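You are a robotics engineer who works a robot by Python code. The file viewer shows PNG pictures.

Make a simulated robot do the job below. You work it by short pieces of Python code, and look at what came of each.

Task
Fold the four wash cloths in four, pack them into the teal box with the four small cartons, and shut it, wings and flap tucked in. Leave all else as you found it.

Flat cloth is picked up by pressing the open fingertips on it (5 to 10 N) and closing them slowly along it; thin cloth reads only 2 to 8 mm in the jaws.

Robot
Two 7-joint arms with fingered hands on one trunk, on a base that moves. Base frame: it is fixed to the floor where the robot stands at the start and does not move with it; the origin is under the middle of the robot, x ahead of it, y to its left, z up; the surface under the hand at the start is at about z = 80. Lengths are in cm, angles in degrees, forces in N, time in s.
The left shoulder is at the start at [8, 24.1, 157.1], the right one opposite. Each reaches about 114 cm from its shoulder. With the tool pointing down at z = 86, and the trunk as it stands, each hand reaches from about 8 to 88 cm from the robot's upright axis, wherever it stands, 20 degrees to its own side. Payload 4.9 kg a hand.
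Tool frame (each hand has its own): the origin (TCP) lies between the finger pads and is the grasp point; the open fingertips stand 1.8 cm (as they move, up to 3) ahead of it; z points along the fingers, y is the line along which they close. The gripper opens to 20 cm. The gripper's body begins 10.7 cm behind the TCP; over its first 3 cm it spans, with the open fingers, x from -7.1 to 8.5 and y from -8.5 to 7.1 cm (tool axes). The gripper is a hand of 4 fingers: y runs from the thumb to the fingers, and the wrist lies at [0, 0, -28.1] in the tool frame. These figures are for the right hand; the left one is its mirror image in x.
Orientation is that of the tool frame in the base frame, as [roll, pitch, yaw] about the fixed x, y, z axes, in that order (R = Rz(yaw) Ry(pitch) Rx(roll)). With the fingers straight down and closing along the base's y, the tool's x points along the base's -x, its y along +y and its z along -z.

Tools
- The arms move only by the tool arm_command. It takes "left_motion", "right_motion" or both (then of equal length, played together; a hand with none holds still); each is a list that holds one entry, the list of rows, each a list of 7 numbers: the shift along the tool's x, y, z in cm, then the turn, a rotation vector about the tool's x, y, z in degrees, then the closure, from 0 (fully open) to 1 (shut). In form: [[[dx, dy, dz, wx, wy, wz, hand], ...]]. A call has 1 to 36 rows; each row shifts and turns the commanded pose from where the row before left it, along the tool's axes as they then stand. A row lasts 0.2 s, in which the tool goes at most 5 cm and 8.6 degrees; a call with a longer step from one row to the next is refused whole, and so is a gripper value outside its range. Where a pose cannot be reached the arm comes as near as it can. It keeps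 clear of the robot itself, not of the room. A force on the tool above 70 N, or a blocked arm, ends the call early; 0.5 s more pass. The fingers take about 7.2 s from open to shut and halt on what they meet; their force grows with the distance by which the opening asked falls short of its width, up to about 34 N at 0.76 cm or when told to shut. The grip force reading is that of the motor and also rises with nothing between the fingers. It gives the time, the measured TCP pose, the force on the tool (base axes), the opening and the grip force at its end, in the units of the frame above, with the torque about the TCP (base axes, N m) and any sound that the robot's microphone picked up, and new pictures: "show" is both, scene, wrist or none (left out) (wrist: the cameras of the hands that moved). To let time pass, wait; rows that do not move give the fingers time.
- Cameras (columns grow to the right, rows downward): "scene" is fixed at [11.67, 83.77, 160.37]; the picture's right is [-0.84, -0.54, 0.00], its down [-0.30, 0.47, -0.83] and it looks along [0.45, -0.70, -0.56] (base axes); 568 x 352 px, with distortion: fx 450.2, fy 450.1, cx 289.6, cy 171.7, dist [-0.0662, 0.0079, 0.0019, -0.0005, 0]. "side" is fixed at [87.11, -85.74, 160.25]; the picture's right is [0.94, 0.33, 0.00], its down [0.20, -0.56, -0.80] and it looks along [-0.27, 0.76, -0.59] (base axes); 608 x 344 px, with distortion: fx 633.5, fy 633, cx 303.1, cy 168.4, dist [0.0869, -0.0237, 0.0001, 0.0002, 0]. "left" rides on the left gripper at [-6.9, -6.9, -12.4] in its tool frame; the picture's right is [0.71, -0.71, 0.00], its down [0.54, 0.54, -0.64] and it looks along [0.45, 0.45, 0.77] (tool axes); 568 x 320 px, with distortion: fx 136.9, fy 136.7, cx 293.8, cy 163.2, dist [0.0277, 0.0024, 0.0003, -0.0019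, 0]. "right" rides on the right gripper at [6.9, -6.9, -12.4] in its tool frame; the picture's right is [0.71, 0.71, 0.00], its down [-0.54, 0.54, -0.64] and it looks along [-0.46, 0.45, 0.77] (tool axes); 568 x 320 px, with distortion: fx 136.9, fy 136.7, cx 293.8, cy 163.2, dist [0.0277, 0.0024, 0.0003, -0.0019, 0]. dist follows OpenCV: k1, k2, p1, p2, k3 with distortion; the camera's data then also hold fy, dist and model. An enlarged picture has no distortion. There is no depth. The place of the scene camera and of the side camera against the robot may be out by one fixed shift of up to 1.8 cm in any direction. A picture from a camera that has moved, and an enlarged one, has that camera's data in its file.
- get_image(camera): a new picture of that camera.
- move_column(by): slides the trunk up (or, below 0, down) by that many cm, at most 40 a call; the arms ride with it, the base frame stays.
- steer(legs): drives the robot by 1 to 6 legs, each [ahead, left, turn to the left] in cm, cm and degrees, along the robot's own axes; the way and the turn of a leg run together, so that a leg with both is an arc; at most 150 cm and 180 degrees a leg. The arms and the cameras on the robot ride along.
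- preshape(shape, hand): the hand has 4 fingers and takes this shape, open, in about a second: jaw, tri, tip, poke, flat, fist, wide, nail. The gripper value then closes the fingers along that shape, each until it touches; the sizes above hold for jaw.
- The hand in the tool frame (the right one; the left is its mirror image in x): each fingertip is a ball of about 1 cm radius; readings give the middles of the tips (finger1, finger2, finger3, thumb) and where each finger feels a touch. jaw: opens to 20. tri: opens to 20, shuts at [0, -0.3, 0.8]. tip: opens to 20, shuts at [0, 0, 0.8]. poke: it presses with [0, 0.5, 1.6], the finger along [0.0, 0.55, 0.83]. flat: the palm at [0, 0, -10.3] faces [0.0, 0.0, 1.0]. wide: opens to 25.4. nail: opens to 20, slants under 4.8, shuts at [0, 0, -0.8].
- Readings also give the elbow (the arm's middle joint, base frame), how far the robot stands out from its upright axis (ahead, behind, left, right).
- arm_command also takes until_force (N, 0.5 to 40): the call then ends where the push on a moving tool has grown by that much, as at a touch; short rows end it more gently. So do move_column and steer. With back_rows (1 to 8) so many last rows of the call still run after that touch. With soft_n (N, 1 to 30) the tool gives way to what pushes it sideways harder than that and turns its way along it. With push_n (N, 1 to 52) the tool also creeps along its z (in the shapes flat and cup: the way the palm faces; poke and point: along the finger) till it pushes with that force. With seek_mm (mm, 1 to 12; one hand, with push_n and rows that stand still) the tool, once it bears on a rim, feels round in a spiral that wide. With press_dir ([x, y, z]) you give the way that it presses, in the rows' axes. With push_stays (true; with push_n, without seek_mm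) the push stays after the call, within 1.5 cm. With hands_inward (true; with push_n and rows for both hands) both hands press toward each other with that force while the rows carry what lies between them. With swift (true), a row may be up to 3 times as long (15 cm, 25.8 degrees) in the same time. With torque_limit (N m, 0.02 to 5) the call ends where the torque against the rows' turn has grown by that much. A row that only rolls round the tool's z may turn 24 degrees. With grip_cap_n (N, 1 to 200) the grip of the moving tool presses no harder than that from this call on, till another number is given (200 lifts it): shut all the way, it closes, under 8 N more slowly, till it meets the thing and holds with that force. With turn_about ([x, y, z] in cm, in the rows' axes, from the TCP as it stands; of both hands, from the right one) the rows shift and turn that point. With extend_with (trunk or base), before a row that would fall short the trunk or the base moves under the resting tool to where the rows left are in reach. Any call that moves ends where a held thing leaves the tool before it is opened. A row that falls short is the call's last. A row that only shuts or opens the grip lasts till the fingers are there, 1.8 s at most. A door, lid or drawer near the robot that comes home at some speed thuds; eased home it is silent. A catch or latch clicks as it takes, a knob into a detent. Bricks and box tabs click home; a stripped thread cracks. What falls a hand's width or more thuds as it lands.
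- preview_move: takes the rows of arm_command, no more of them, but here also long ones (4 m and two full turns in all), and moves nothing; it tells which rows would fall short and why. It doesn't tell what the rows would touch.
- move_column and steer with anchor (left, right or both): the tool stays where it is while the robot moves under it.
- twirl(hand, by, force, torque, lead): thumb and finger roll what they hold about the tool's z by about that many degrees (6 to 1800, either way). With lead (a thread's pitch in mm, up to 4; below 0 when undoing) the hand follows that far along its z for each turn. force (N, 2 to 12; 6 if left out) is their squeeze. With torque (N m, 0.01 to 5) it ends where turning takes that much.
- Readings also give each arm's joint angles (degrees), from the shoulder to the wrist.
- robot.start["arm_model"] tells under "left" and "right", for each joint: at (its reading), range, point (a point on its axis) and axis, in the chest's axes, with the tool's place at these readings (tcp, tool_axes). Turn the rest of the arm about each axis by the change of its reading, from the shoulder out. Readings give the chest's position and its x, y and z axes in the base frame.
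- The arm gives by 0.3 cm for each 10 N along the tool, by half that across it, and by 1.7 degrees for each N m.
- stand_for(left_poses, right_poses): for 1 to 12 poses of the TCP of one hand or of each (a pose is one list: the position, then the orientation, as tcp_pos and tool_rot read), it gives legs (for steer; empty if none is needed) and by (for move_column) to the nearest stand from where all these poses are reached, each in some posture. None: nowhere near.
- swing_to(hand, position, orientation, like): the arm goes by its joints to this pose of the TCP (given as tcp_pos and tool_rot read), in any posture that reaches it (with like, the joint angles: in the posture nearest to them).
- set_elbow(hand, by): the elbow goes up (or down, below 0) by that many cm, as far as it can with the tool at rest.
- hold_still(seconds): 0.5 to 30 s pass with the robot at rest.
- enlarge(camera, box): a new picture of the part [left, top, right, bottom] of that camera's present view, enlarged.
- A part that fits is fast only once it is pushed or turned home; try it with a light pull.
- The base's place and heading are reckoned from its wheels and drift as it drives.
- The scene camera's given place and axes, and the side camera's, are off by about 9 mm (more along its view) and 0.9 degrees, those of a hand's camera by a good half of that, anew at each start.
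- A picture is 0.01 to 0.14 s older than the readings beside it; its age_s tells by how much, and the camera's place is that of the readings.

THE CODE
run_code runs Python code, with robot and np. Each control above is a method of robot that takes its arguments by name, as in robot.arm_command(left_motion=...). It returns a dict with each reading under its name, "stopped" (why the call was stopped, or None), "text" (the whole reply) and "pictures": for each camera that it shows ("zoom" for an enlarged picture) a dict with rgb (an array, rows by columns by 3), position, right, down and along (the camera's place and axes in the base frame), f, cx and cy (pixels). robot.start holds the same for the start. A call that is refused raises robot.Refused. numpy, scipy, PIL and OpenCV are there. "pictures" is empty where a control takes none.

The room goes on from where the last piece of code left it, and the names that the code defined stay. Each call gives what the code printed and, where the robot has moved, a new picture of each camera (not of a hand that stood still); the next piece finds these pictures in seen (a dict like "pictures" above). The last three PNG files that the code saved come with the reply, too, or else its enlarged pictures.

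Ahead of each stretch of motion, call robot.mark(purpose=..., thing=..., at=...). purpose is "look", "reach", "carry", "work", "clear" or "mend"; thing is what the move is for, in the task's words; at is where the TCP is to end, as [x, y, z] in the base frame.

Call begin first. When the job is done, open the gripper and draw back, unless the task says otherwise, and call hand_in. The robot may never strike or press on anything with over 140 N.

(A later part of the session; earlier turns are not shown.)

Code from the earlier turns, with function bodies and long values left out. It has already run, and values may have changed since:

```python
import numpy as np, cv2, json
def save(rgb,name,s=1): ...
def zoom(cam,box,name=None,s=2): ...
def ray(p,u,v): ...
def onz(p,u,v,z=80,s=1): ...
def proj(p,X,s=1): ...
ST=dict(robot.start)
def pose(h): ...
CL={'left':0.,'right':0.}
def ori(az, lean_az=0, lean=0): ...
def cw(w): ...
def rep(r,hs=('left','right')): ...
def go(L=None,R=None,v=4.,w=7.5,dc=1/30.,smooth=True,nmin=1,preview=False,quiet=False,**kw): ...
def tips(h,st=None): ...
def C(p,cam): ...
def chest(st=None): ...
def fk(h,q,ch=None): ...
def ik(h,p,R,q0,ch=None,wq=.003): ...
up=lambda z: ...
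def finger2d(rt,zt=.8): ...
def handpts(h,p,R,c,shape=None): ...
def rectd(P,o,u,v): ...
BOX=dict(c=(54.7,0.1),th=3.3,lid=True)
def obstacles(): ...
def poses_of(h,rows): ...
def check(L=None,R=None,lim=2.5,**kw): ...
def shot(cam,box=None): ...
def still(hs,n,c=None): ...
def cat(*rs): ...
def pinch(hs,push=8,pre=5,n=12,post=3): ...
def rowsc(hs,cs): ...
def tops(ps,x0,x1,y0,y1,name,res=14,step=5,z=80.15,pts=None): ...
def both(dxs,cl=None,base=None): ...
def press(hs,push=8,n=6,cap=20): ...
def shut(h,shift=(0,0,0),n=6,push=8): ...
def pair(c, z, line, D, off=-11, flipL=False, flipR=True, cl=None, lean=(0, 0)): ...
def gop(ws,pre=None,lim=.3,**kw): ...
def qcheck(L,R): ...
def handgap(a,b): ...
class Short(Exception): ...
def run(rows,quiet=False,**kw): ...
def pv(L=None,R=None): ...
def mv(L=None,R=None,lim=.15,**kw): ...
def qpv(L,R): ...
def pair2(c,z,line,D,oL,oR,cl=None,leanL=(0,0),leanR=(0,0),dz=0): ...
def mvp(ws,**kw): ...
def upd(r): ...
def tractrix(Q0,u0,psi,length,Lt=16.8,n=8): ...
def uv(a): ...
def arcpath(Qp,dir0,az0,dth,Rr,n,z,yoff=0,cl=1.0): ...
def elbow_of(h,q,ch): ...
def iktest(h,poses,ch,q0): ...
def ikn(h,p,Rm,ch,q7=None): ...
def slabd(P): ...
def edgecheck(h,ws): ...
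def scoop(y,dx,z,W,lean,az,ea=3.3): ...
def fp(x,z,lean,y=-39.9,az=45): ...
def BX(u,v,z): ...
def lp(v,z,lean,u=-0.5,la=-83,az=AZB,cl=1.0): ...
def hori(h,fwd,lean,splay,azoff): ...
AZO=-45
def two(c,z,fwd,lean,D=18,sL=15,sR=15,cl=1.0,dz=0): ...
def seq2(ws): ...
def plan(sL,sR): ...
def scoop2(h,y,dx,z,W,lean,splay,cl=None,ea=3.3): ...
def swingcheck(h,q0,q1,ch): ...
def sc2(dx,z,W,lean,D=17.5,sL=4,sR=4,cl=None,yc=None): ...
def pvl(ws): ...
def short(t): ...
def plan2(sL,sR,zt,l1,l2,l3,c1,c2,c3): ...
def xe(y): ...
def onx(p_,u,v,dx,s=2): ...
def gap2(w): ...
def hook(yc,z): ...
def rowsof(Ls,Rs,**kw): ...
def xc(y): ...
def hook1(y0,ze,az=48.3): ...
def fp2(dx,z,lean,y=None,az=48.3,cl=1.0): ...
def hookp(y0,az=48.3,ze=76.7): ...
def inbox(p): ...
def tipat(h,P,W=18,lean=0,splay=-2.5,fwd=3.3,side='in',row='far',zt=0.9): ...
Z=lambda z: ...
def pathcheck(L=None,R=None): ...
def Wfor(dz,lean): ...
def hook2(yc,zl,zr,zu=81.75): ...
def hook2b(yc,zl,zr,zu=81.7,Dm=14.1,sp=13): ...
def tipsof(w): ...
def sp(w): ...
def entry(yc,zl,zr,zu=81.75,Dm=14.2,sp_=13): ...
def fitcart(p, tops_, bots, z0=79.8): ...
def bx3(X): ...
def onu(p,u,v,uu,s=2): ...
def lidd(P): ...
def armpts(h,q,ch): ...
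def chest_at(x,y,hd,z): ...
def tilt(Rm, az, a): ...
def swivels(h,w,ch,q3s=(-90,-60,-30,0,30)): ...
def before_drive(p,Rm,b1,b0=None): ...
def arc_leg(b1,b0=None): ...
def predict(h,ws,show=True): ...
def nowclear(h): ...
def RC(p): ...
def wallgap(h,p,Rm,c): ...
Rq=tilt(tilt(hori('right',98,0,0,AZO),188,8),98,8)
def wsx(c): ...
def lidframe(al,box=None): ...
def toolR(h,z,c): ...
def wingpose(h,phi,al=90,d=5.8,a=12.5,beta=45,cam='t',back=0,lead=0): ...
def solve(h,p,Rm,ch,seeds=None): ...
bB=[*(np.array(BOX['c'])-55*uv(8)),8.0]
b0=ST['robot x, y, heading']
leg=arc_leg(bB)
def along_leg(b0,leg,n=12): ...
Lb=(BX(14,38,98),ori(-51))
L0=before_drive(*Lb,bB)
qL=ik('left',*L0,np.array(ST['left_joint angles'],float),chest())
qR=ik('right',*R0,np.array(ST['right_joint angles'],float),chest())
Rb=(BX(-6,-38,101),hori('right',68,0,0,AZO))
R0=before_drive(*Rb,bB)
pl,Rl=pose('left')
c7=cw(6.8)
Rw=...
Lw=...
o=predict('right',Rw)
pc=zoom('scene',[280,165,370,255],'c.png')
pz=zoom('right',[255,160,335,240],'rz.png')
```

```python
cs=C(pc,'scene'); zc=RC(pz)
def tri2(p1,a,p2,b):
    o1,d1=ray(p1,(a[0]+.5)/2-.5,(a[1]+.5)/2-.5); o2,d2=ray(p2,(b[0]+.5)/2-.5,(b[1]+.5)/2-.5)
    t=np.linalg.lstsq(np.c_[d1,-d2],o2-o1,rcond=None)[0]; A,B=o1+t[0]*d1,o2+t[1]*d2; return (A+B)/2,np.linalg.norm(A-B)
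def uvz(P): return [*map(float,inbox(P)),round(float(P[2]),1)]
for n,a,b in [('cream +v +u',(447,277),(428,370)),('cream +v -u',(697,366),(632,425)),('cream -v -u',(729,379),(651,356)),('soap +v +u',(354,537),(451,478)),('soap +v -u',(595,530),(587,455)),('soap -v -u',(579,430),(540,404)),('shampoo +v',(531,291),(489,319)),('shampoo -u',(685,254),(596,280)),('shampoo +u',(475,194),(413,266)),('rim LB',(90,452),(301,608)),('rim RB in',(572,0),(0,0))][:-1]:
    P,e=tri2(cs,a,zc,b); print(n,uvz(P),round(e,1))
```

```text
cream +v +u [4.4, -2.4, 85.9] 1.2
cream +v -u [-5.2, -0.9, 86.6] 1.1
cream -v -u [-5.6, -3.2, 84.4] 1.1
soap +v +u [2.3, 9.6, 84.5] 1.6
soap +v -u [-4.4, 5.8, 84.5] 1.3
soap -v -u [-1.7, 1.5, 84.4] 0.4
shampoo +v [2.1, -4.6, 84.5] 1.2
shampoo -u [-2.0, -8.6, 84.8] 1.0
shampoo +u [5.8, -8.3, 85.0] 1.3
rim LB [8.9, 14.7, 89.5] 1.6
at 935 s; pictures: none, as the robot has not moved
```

```python
pre_s=zoom('side',[200,10,500,300]); pre_c=zoom('scene',[140,70,400,290])
leg=arc_leg(bB); print(leg)
robot.mark(purpose='reach',thing='shower cap carton',at=[77.3,35.3,82.0])
r=robot.steer(legs=[leg]); upd(r); rep(r); print(r['robot x, y, heading'])
pl=shot('left'); save(pl['rgb'],'l.png',2); pr=shot('right'); save(pr['rgb'],'r.png',2)
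```

```text
[15.5640543532229, 35.77982283201563, -39.8]
t 937.5 stopped: None
  left [62.82, 42.26, 98.01] [-179.8, -0.2, 38.7] F [0.4, 1.3, -0.4] w 9.83 g 0.2 q [59.3, 69.3, -95.4, 91.9, 68.7, -85.5, -24.5]
  right [53.23, -35.37, 101.03] [-179.4, -0.1, -157.3] F [0.9, -0.4, 0.1] w 6.83 g 0.1 q [81.6, 71.1, -105.5, 125.8, 65.1, -89.3, -57.9]
[-0.92, -4.34, 7.4]
at 938 s; pictures: scene, right, left, side, l.png, r.png
```

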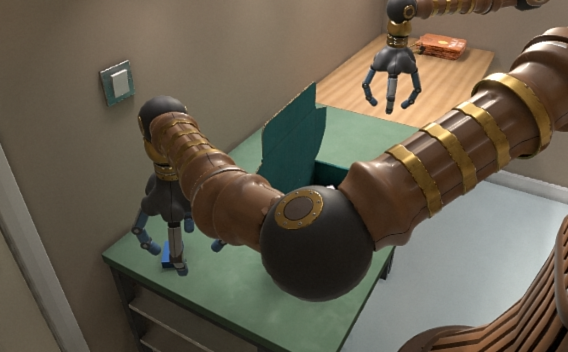

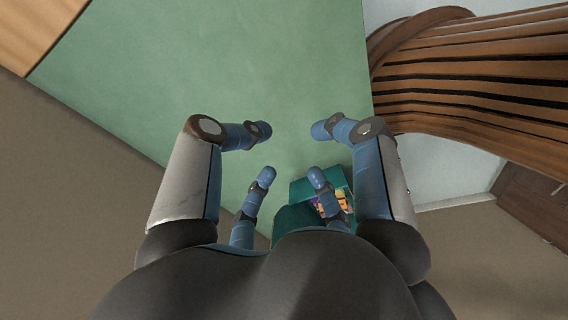

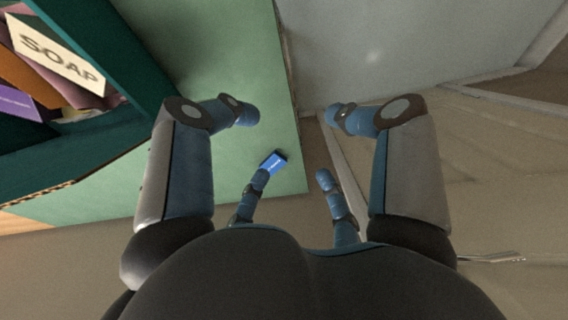

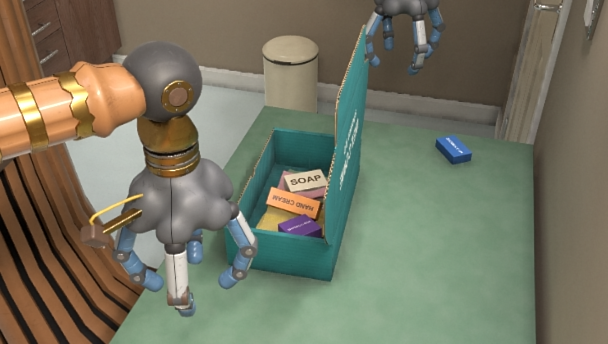

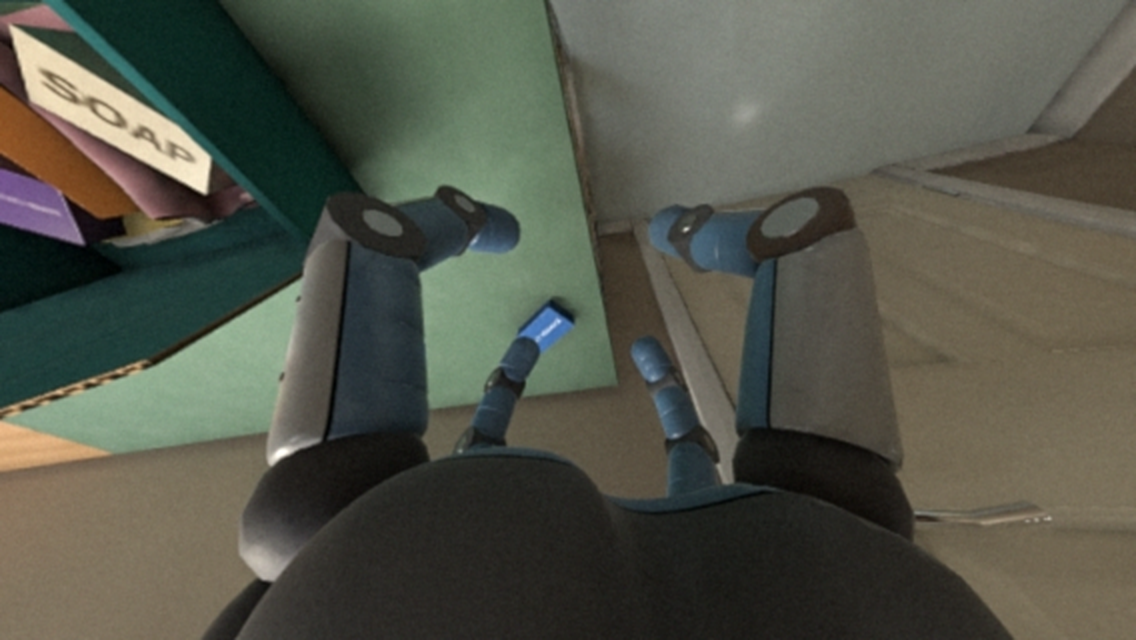

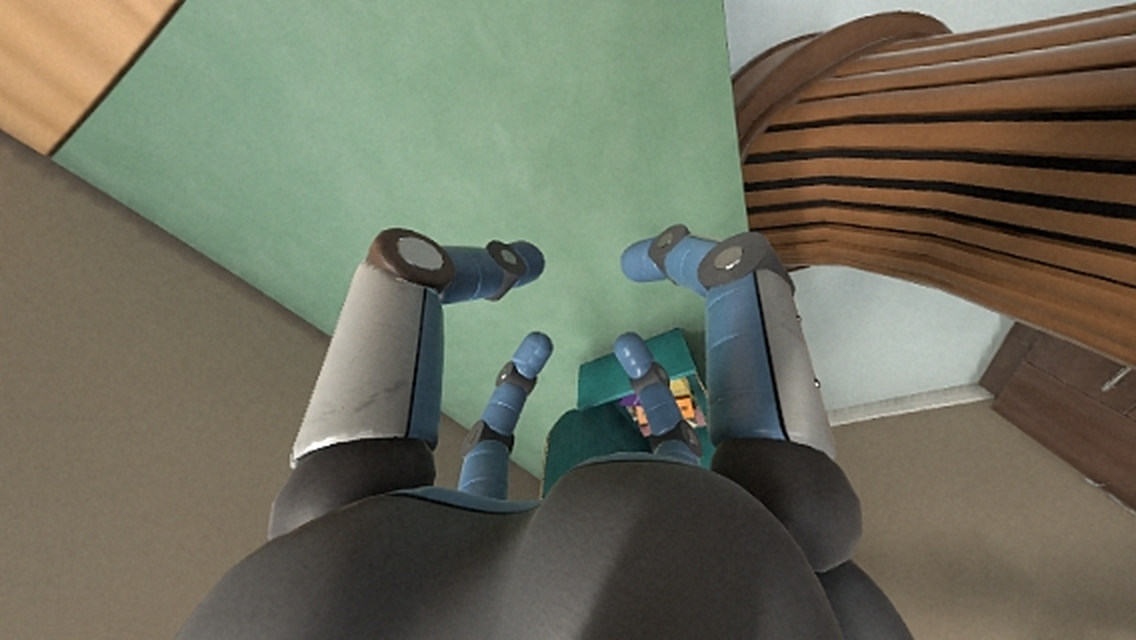

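```python
pzr=zoom('right',[260,150,370,230],'rz.png'); pzl=zoom('left',[220,90,350,200],'lz.png')
print('tips in left zoom',np.round(proj(pzl,tips('left'),2),0)); print('tips in right zoom',np.round(proj(RC(pzr),tips('right'),2),0))
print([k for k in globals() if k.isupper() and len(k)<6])
```

```text
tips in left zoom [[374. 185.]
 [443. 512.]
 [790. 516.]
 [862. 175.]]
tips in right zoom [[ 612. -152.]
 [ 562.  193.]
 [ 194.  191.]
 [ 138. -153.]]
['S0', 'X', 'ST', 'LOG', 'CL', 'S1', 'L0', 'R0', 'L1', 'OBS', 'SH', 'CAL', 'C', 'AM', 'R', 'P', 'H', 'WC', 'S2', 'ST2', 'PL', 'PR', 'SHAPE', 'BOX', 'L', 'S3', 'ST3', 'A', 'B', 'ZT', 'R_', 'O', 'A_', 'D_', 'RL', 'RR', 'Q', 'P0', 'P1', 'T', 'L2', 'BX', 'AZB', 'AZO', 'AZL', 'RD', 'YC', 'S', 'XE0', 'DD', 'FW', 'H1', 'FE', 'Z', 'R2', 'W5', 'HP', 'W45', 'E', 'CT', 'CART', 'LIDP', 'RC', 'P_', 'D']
at 938 s; pictures: rz.png, lz.png
```

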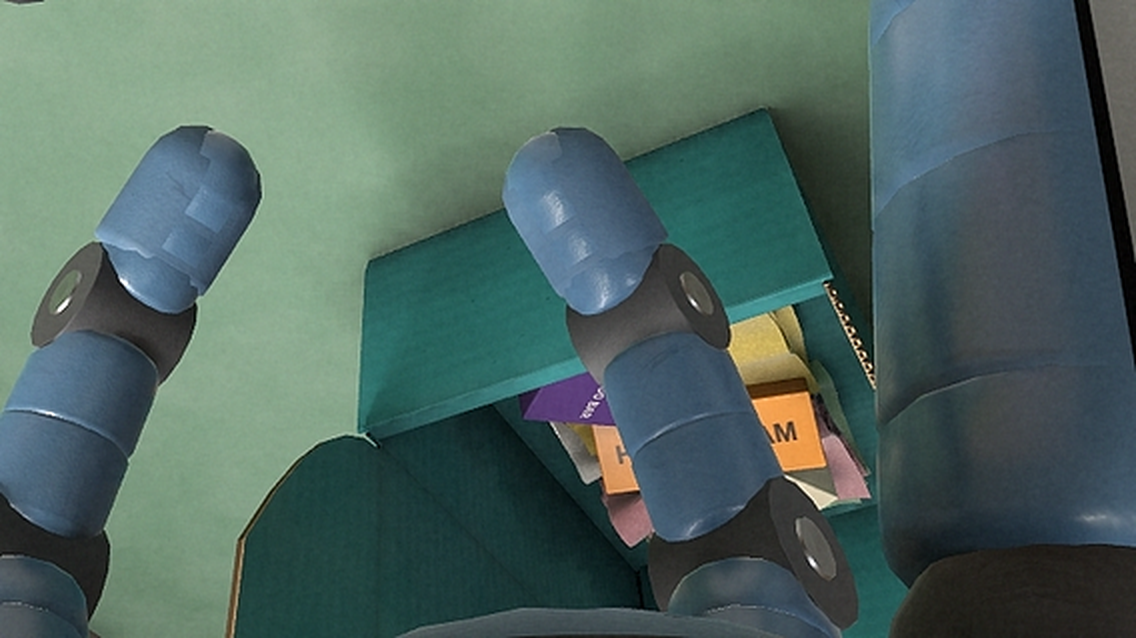

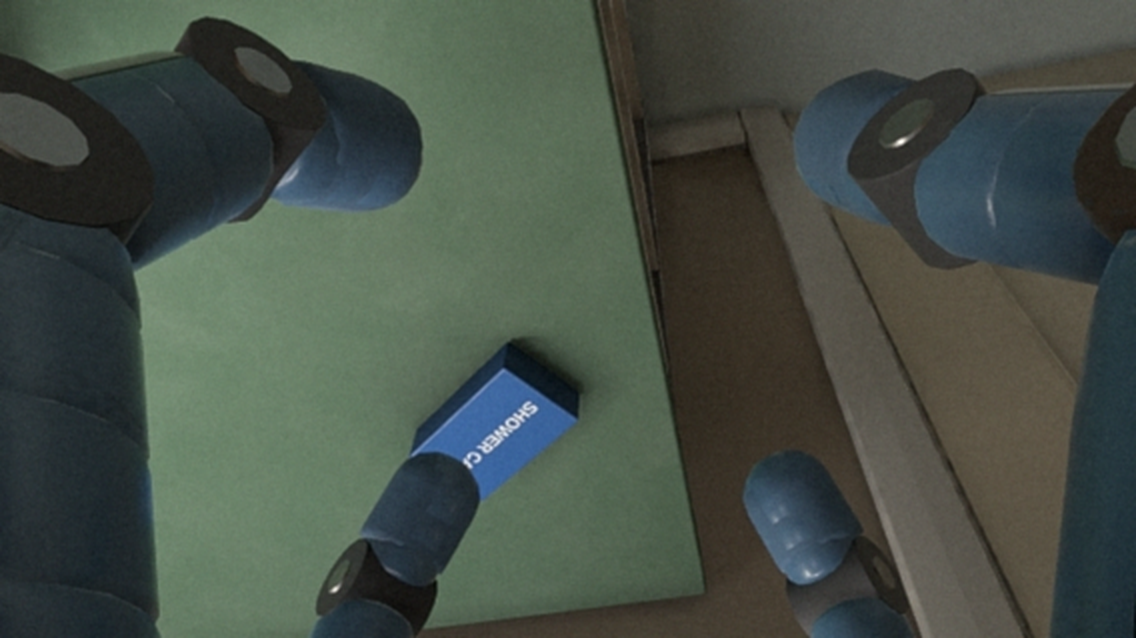

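```python
zc=RC(pzr)
for n,px,z in [('bot back',(367,259),79.8),('bot front',(766,107),79.8),('top back',(358,431),89),('top front',(833,279),89)]:
    q=onz(zc,*px,z,2); print(n,np.round(q,1),inbox(q))
def LC(p,dx=-1.0,dy=-3.0):
    q=dict(p); q['cx']=p['cx']+dx*p['f']/136.9; q['cy']=p['cy']+dy*p['f']/136.9; return q
for dy in (0,-1.5,-3):
    zl=LC(pzl,-0.8,dy)
    Q=[onz(zl,*px,z,2) for px,z in [((504,367),81.85),((578,418),81.85),((412,450),81.85),((510,340),79.8),((580,391),79.8),((417,430),79.8)]]
    print(dy,np.round(Q,1)[:,:2].tolist(),(Q[1]+Q[2])/2)
    q=onz(LC(pl,-0.8,dy),11,24,84.5,2),onz(LC(pl,-0.8,dy),207,195,84.5,2),onz(LC(pl,-0.8,dy),30,103,84.5,2); print('  soap',[inbox(a).tolist() for a in q])
```

```text
bot back [ 64.2 -10.7  79.8] [  8.5 -15.9]
bot front [ 46.  -12.9  79.8] [ -9.7 -15.7]
top back [ 64.2 -11.1  89. ] [  8.5 -16.3]
top front [ 46.2 -13.2  89. ] [ -9.6 -15.9]
0 [[73.2, 36.5], [76.4, 39.3], [77.5, 31.1], [73.1, 36.5], [76.4, 39.3], [78.0, 30.8]] [76.96 35.2  81.85]
  soap [[-4.7, 7.0], [4.3, 6.8], [-2.1, 2.7]]
-1.5 [[73.6, 36.4], [77.0, 39.2], [78.1, 31.0], [73.6, 36.4], [77.0, 39.3], [78.5, 30.7]] [77.5  35.09 81.85]
  soap [[-4.6, 6.8], [4.5, 6.5], [-2.0, 2.4]]
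-3 [[74.1, 36.3], [77.5, 39.1], [78.6, 30.8], [74.1, 36.3], [77.5, 39.2], [79.1, 30.5]] [78.05 34.97 81.85]
  soap [[-4.6, 6.7], [4.7, 6.3], [-1.9, 2.2]]
at 938 s; pictures: none, as the robot has not moved
```

```python
BOX['c']=(53.15,3.4); BOX['th']=7.2
cp=np.array([77.4,35.1]); Rc=ori(-51); pcg=np.array([*cp,81.95])
ws=[(np.array([73,37.5,91]),Rc,cw(10.4)),(pcg+[-0.3,0.1,3.6],Rc,cw(10.4))]
o=predict('left',ws+[(pcg,Rc,cw(10.4))]); print(pv(L=ws+[(pcg,Rc,cw(10.4))]))
r=go(L=ws,v=[4,2.6],show='wrist')
pzl=zoom('left',[220,90,370,210],'lz.png'); ps=zoom('side',[390,80,520,190],'s.png')
```

```text
left arm 12.3 hand 5.7 at 3 of 10 ikerr 0.0 q end [ 25.  62. -90.  39.  71. -69. -41.]
True
t 939.6 stopped: None
  left [77.09, 35.09, 85.6] [180.0, -0.1, 39.2] F [1.0, -0.3, 2.0] w 10.2 g 0.0 q [30.6, 63.6, -90.1, 50.7, 69.0, -73.2, -35.4]
  > left joints allow a turn about the tool's z of: [130.0, -210.0]
at 940 s; pictures: scene, left, side, lz.png, s.png
```

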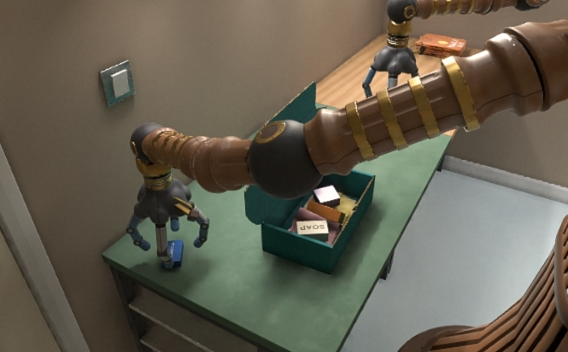

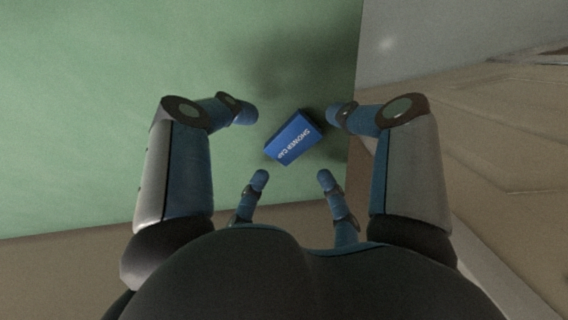

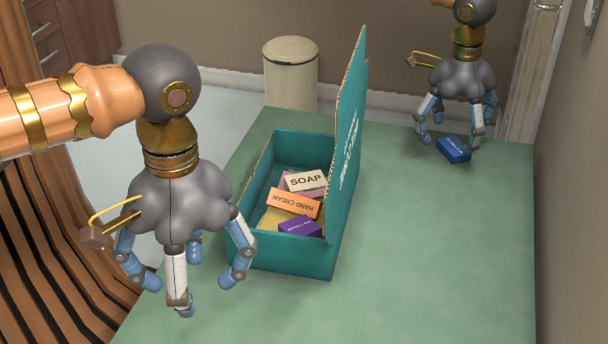

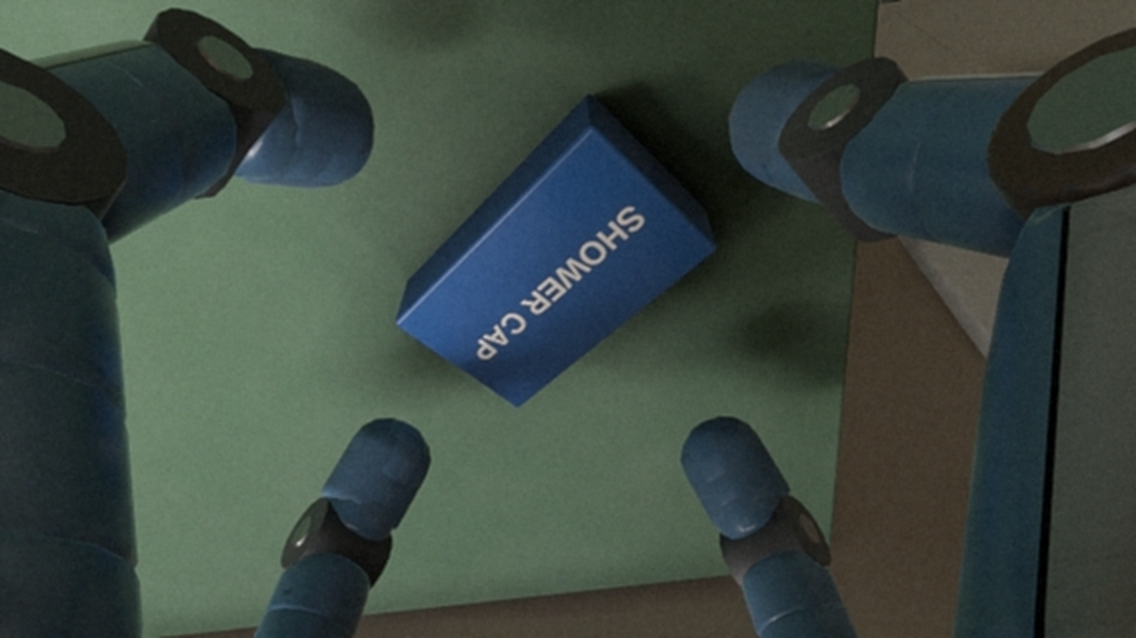

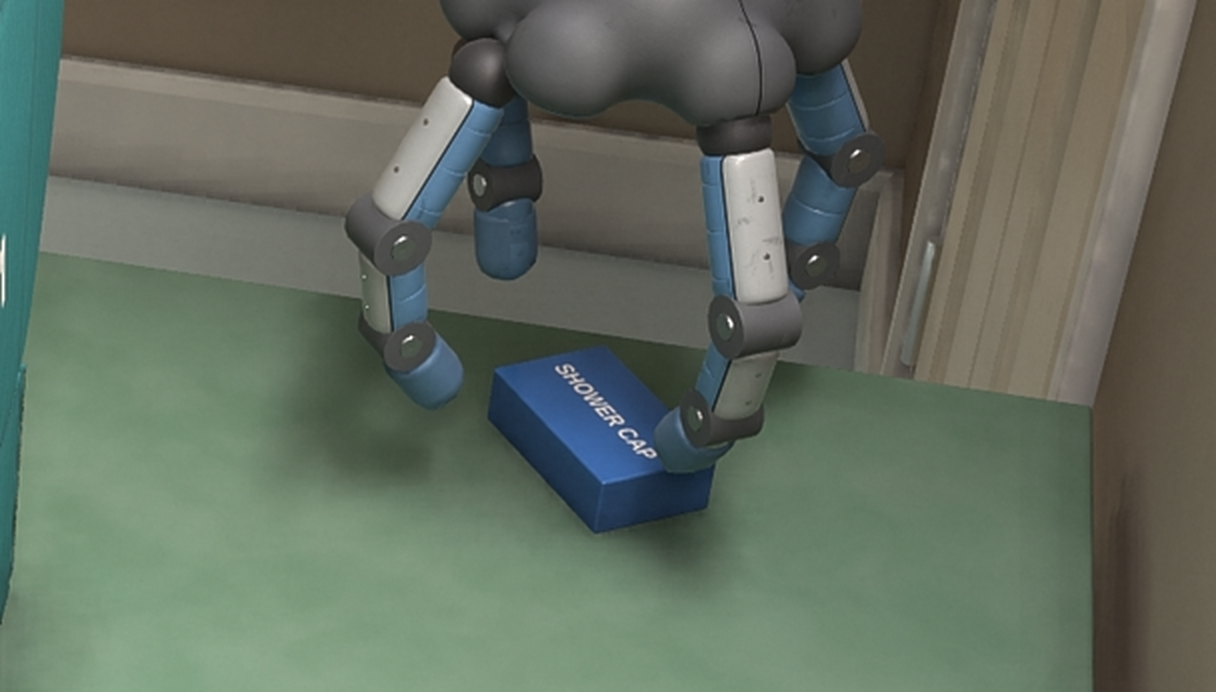

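```python
for dy in (0,-1.5,-3):
    zl=LC(pzl,-0.8,dy); S=np.array([onz(zl,*px,81.85,2) for px in [(592,125),(716,247),(518,408),(396,322)]]); print(dy,np.round(S[:,:2],1).tolist(),S.mean(0))
zl=LC(pzl,-0.8,-1.5); cp=np.array([onz(zl,*px,81.85,2) for px in [(592,125),(716,247),(518,408),(396,322)]]).mean(0)[:2]
if np.linalg.norm(cp-[77.4,35.1])<1.2:
    pcg=np.array([*cp,81.95])
    r=go(L=[(pcg+[0,0,1.5],Rc,cw(10.2)),(pcg,Rc,cw(10.0))],v=1.3)
    if r['stopped'] is None:
        r=run({'left':[[0,0,0,0,0,0,1.0]]*3},grip_cap_n=10,show='wrist'); CL['left']=1.0
        print(np.round(tips('left'),1))
        ps=zoom('side',[390,80,520,190],'s.png')
```

```text
0 [[73.4, 36.3], [76.7, 39.2], [81.5, 33.5], [78.1, 30.7]] [77.42 34.93 81.85]
-1.5 [[73.5, 36.3], [76.9, 39.2], [81.8, 33.5], [78.4, 30.6]] [77.66 34.9  81.85]
-3 [[73.7, 36.3], [77.2, 39.2], [82.1, 33.5], [78.6, 30.6]] [77.91 34.87 81.85]
t 940.9 stopped: None
  left [77.75, 34.9, 81.98] [-180.0, 0.0, 38.6] F [2.2, 1.1, 3.1] w 10.03 g 0.1 q [25.7, 61.6, -88.4, 41.2, 69.3, -69.7, -40.3]
  > left_touch: [-, [-0.02, 5.99, 2.06], [5.97, 0.0, 1.93], -]
  > left joints allow a turn about the tool's z of: [130.0, -220.0]
t 944.1 stopped: None
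  left [77.72, 34.92, 81.92] [-180.0, 0.1, 38.6] F [2.2, 0.5, 1.3] w 5.92 g 10.1 q [25.6, 61.6, -88.4, 40.9, 69.4, -69.7, -40.5]
  > left_touch: [[-2.36, 0.01, 0.96], [0.02, 4.11, 0.64], [2.18, 0.06, 0.83], [-0.02, -3.41, 0.78]]
  > left joints allow a turn about the tool's z of: [130.0, -220.0]
[[75.5 33.2 81.1]
 [80.7 31.2 81.2]
 [80.1 36.8 81.2]
 [75.1 38.1 81.2]]
at 944 s; pictures: scene, left, side, s.png
```

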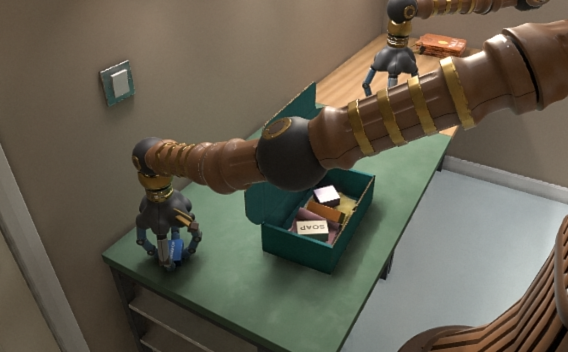

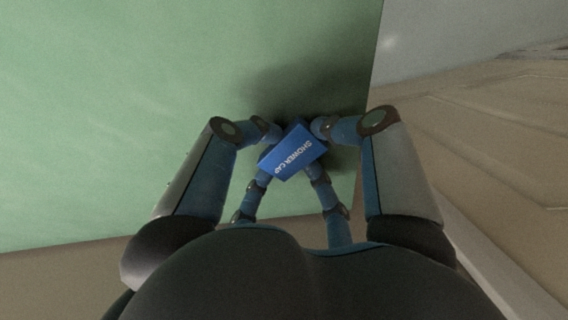

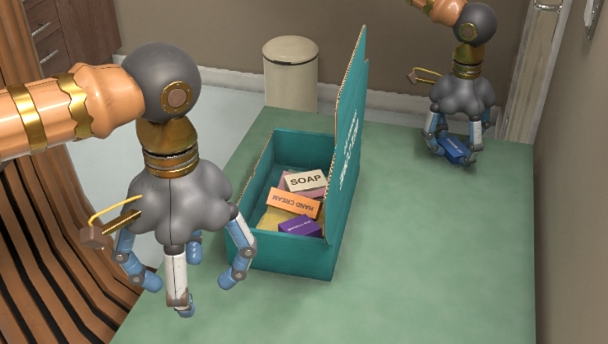

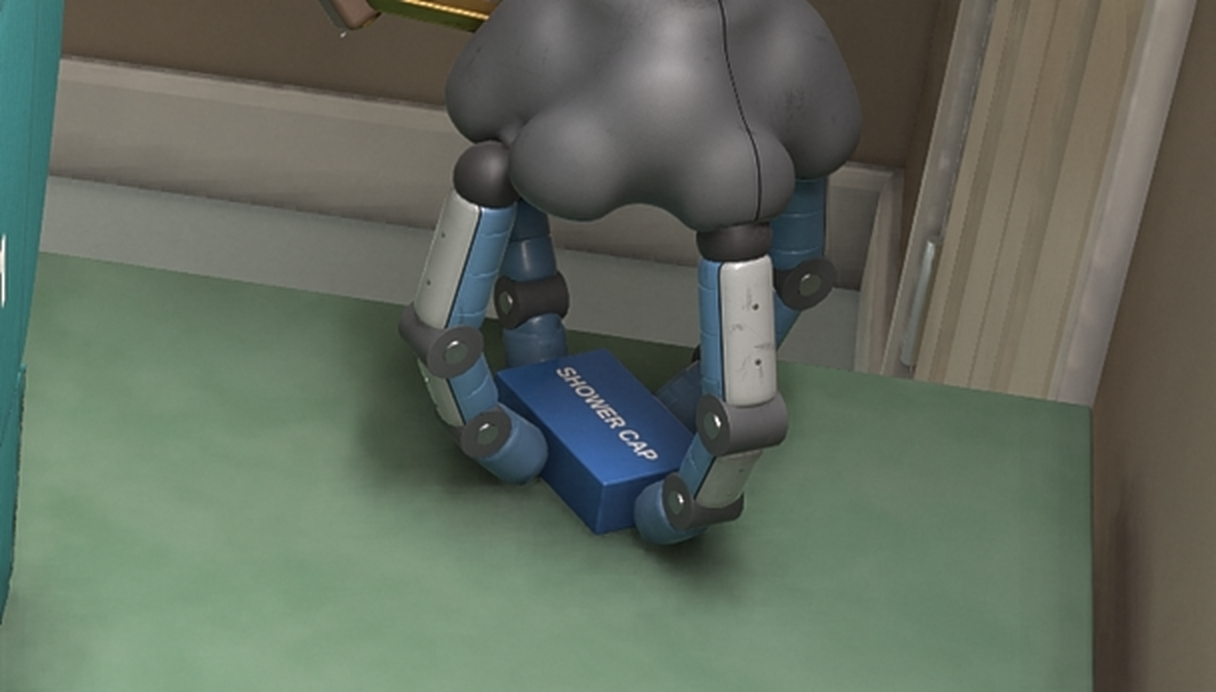

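```python
Rk=tilt(ori(-133),187,3); pk=BX(-0.2,6.3,86.75); print(wallgap('left',pk,Rk,cw(8.5)))
def wsx(c): return [(pcg+[-0.5,0.3,4],Rc,c),(BX(21,35,93),ori(-65),c),(BX(13,37,96),ori(-80),c),(BX(2,36,97),ori(-102),c),(BX(-3.5,27,97),Rk,c),(BX(-2.5,11,95),Rk,c),(BX(-0.8,6.6,91.5),Rk,c),(BX(-0.4,6.3,89),Rk,c)]
CL['left']=cw(7.5); o=predict('left',wsx(cw(7.5))); print(o[:,1]); CL['left']=1.0
robot.mark(purpose='carry',thing='shower cap carton',at=list(map(float,pk)))
if o[:,1].min()>0.9 and pv(L=wsx(1.0)):
    r=go(L=wsx(1.0),v=[2.2,4,4,4,4,4,3,2.0],show='wrist')
    pzl=zoom('left',[200,70,390,230],'lz.png'); ps=zoom('side',[220,100,380,260],'s.png')
```

```text
{'front': 1.1, 'right': 12.8, 'left': 0.8, 'lid': 1.2, 'back': 2.0}
left arm 6.8 hand 1.4 at 29 of 30 ikerr 0.0 q end [  40.   61. -110.  109.   53.  -82.  -64.]
[9.9 9.7 8.6 7.7 7.6 8.3 9.1 9.6 7.3 5.6 4.1 4.1 5.6 8.  8.2 5.7 3.7 2.9 4.  5.7 5.5 5.4 4.7 3.9 3.8 3.6 3.2 2.5 1.8 1.4]
t 949.9 stopped: None
  left [52.01, 9.58, 88.95] [-177.9, -2.1, -42.6] F [1.8, 2.0, 2.4] w 5.92 g 9.6 q [40.3, 61.7, -110.4, 109.9, 53.3, -81.7, -62.8]
  > left_touch: [[-2.23, -0.14, 0.8], [-0.04, 4.12, 0.77], [2.25, 0.04, 0.74], [0.02, -3.4, 0.77]]
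  > left joints allow a turn about the tool's z of: [130.0, -280.0]
at 950 s; pictures: scene, left, side, lz.png, s.png
```

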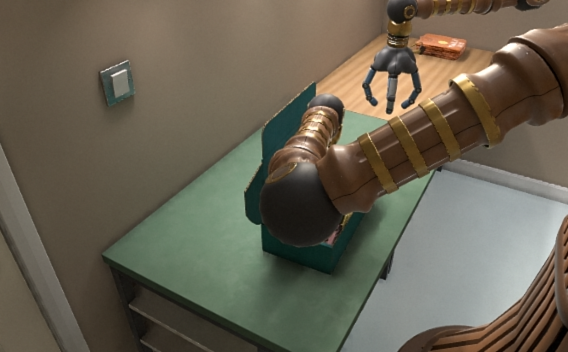

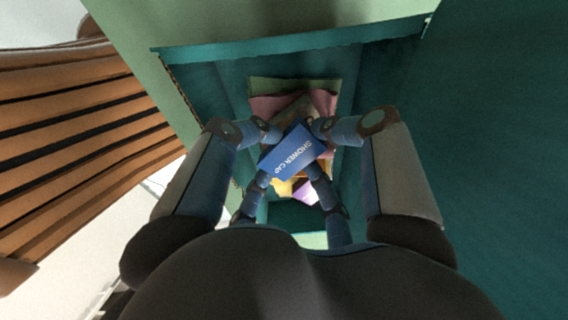

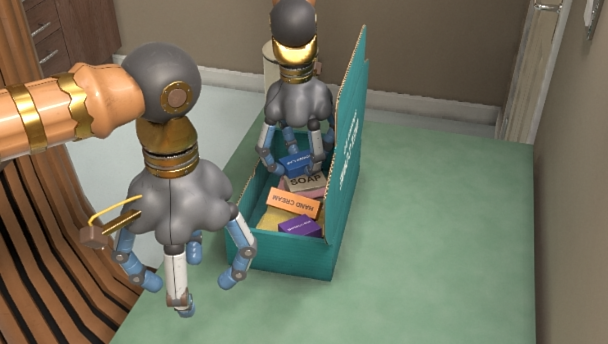

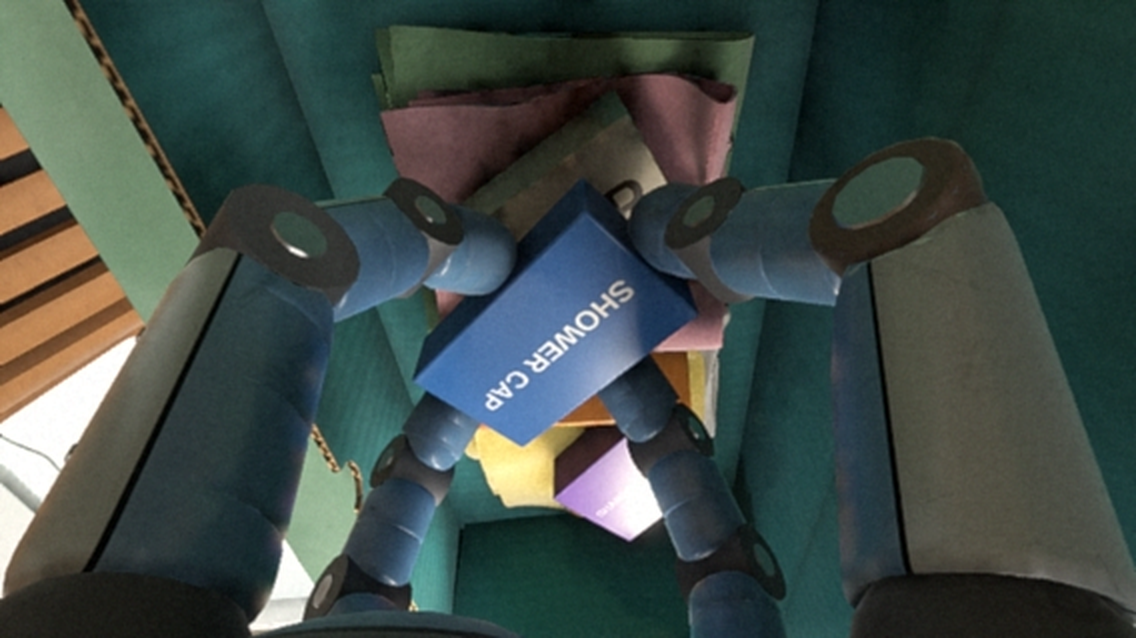

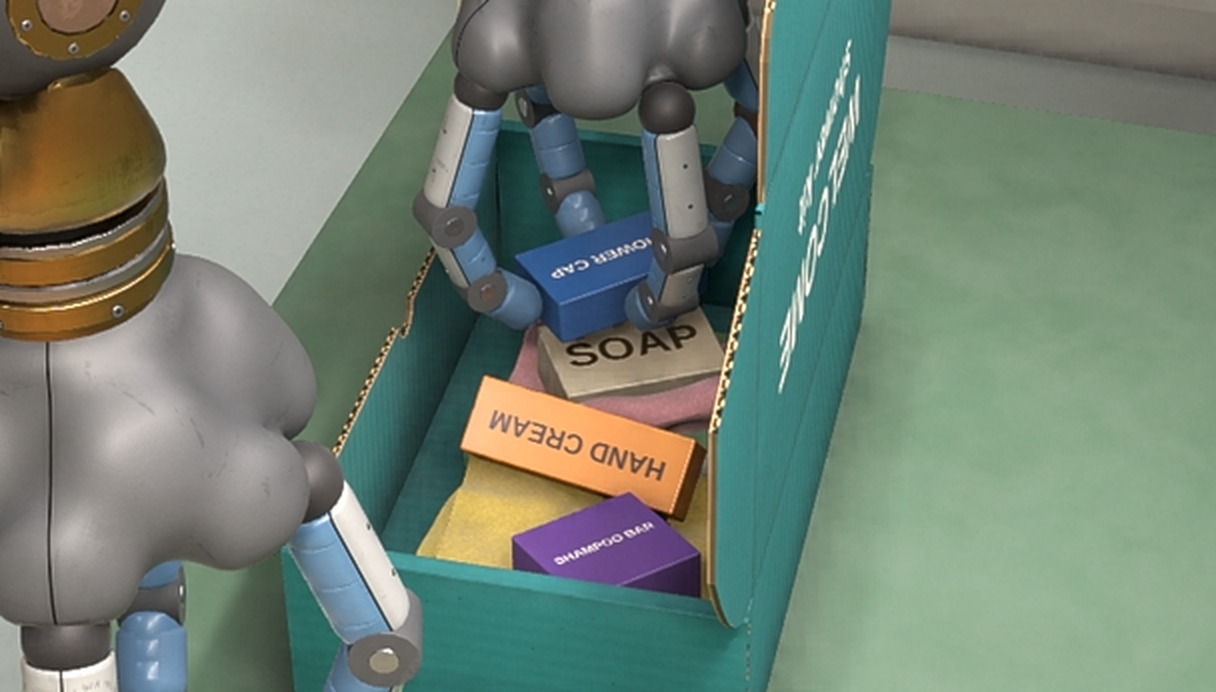

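```python
zl=LC(pzl,-0.8,-1.5); pl=LC(r['pictures']['left'],-0.8,-1.5)
print('soap top corner',inbox(onz(zl,628,110,84.4,2)),'bottom',inbox(onz(zl,612,92,81.8,2)),'green',inbox(onz(zl,390,27,80.8,2)),inbox(onz(zl,753,35,80.8,2)))
print('rim',[inbox(onz(pl,*a,89,1)).tolist() for a in ((150,49),(432,13),(164,66),(421,33))])
pk=BX(0.1,6.4,86.6); print(wallgap('left',pk,Rk,cw(8.6)))
r=go(L=[(pk,Rk,1.0)],v=0.8)
robot.mark(purpose='clear',thing='shower cap carton',at=list(map(float,BX(-1,6,93))))
r=run({'left':[[0,0,0,0,0,0,cw(8.8)]]},show='wrist'); CL['left']=cw(8.8)
pzl=zoom('left',[200,70,390,230],'lz.png'); ps=zoom('side',[220,100,380,260],'s.png')
```

```text
soap top corner [ 2.3 11.3] bottom [ 2.2 11.1] green [-4.7 13.5] [ 7.  12.2]
rim [[-8.8, 16.4], [9.2, 16.6], [-8.6, 15.5], [9.1, 15.8]]
{'front': 1.3, 'right': 12.8, 'left': 0.6, 'lid': 0.9, 'back': 1.7}
t 951.0 stopped: None
  left [52.5, 9.75, 86.61] [-177.6, -1.9, -43.1] F [0.3, 1.8, 1.4] w 5.92 g 10.0 q [39.8, 60.6, -111.6, 107.0, 52.0, -79.9, -64.2]
  > left_touch: [[-2.15, -0.08, 0.8], [-0.06, 4.11, 0.71], [2.19, 0.05, 0.83], [-0.05, -3.37, 0.78]]
  > left joints allow a turn about the tool's z of: [130.0, -280.0]
t 952.7 stopped: None
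  left [52.5, 9.77, 86.65] [-177.5, -1.9, -43.1] F [0.2, 1.7, 1.5] w 8.84 g 0.1 q [39.8, 60.6, -111.6, 107.1, 51.9, -79.9, -64.2]
  > left joints allow a turn about the tool's z of: [130.0, -280.0]
at 953 s; pictures: scene, left, side, lz.png, s.png
```

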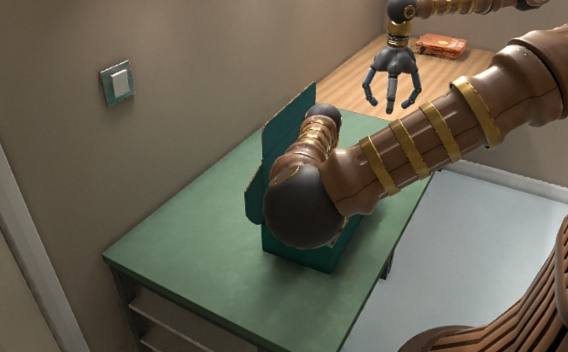

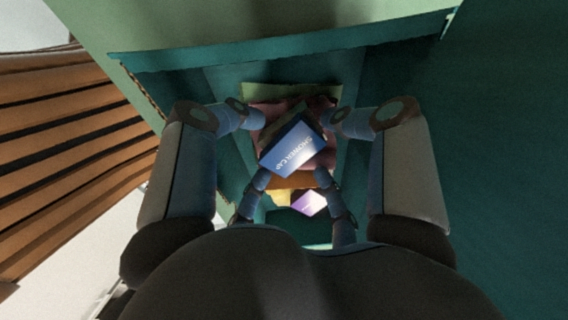

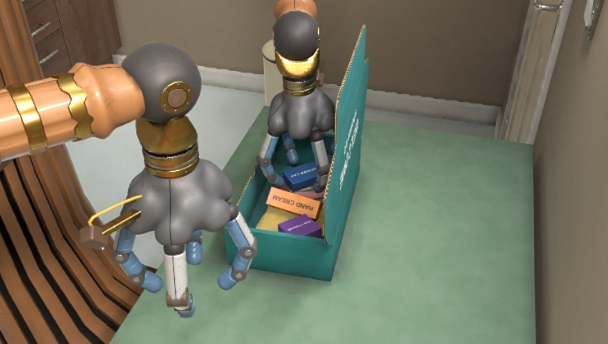

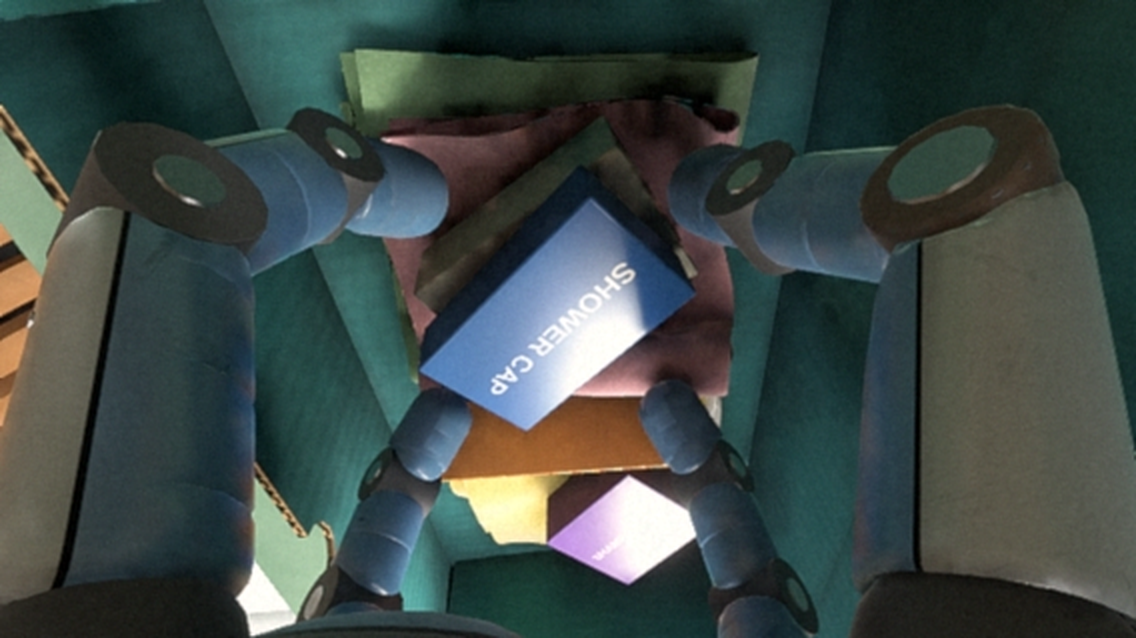

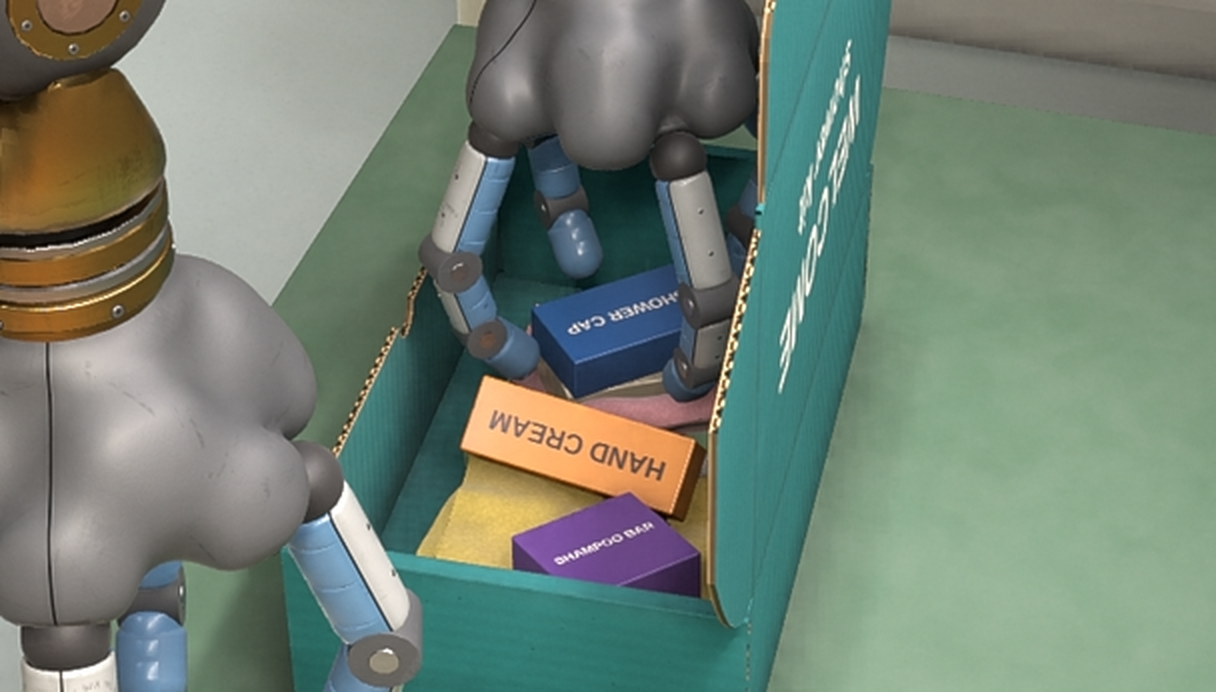

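```python
zl=LC(pzl,-0.8,-1.5); ss=C(ps,'side')
print('tips in side',np.round(proj(ss,tips('left'),2)))
for z in (85.3,85.8,86.3): print(z,[inbox(onz(zl,*px,z,2)).tolist() for px in ((447,479),(668,469))],'side',[inbox(onz(ss,*px,z,2)).tolist() for px in ((486,377),(696,438))])
for n,a,b in [('shampoo +v corner',(629,476),(629,493)),('shampoo -u corner',(549,543),(513,537)),('cap',(528,431),(577,362)),('cap2',(421,369),(531,306))]:
    P,e=tri2(zl,a,ss,b); print(n,uvz(P),round(e,2))
```

```text
tips in side [[557. 247.]
 [502. 339.]
 [665. 363.]
 [714. 266.]]
85.3 [[-4.7, -0.4], [3.9, -1.2]] side [[-4.1, 0.4], [5.8, -1.7]]
85.8 [[-4.5, 0.2], [3.8, -0.6]] side [[-3.9, -0.2], [5.9, -2.4]]
86.3 [[-4.3, 0.8], [3.6, 0.1]] side [[-3.8, -0.8], [6.0, -3.0]]
shampoo +v corner [2.9, -3.7, 83.4] 0.65
shampoo -u corner [-1.1, -7.9, 83.7] 0.62
cap [-0.8, 2.1, 85.5] 0.89
cap2 [-3.7, 5.6, 85.8] 0.87
at 953 s; pictures: none, as the robot has not moved
```

```python
Rn=ori(-128)
robot.mark(purpose='mend',thing='hand cream carton',at=list(map(float,BX(0,-0.9,86.4))))
ws=[(BX(-0.2,6.4,89.2),Rk,cw(8.8)),(BX(-0.2,0,89.6),Rn,cw(3.5)),(BX(0,-3.6,88.2),Rn,cw(0.3)),(BX(0,-3.1,87.1),Rn,1.0)]
o=predict('left',ws+[(BX(0,-0.9,86.4),Rn,1.0)]); print(wallgap('left',BX(0,-0.9,86.4),Rn,1.0))
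r=go(L=ws,v=[1.3,2,2,0.8],show='wrist')
ps=zoom('side',[220,130,380,260],'s0.png')
r=go(L=[(BX(0,-0.9,86.45),Rn,1.0)],v=0.5,show='wrist')
pzl=zoom('left',[200,70,390,230],'lz.png'); ps=zoom('side',[220,130,380,260],'s.png')
```

```text
left arm 4.7 hand 1.1 at 0 of 7 ikerr 0.0 q end [  29.   58. -105.   99.   55.  -82.  -59.]
{'front': 2.9, 'right': 7.0, 'left': 8.7, 'lid': 2.0, 'back': 2.9}
t 956.7 stopped: None
  left [53.47, 0.29, 87.03] [-180.0, 0.2, -38.3] F [1.2, 2.0, 0.3] w 0.0 g 3.3 q [26.5, 57.7, -104.1, 99.5, 55.4, -83.4, -56.8]
  > left joints allow a turn about the tool's z of: [130.0, -270.0]
t 958.3 stopped: None
  left [53.22, 2.48, 86.59] [-179.9, 0.1, -37.9] F [1.5, -0.2, 5.4] w 0.0 g 11.1 q [29.6, 57.6, -105.5, 100.7, 54.9, -83.0, -57.8]
  > left joints allow a turn about the tool's z of: [130.0, -270.0]
at 958 s; pictures: scene, left, side, s0.png, lz.png, s.png
```

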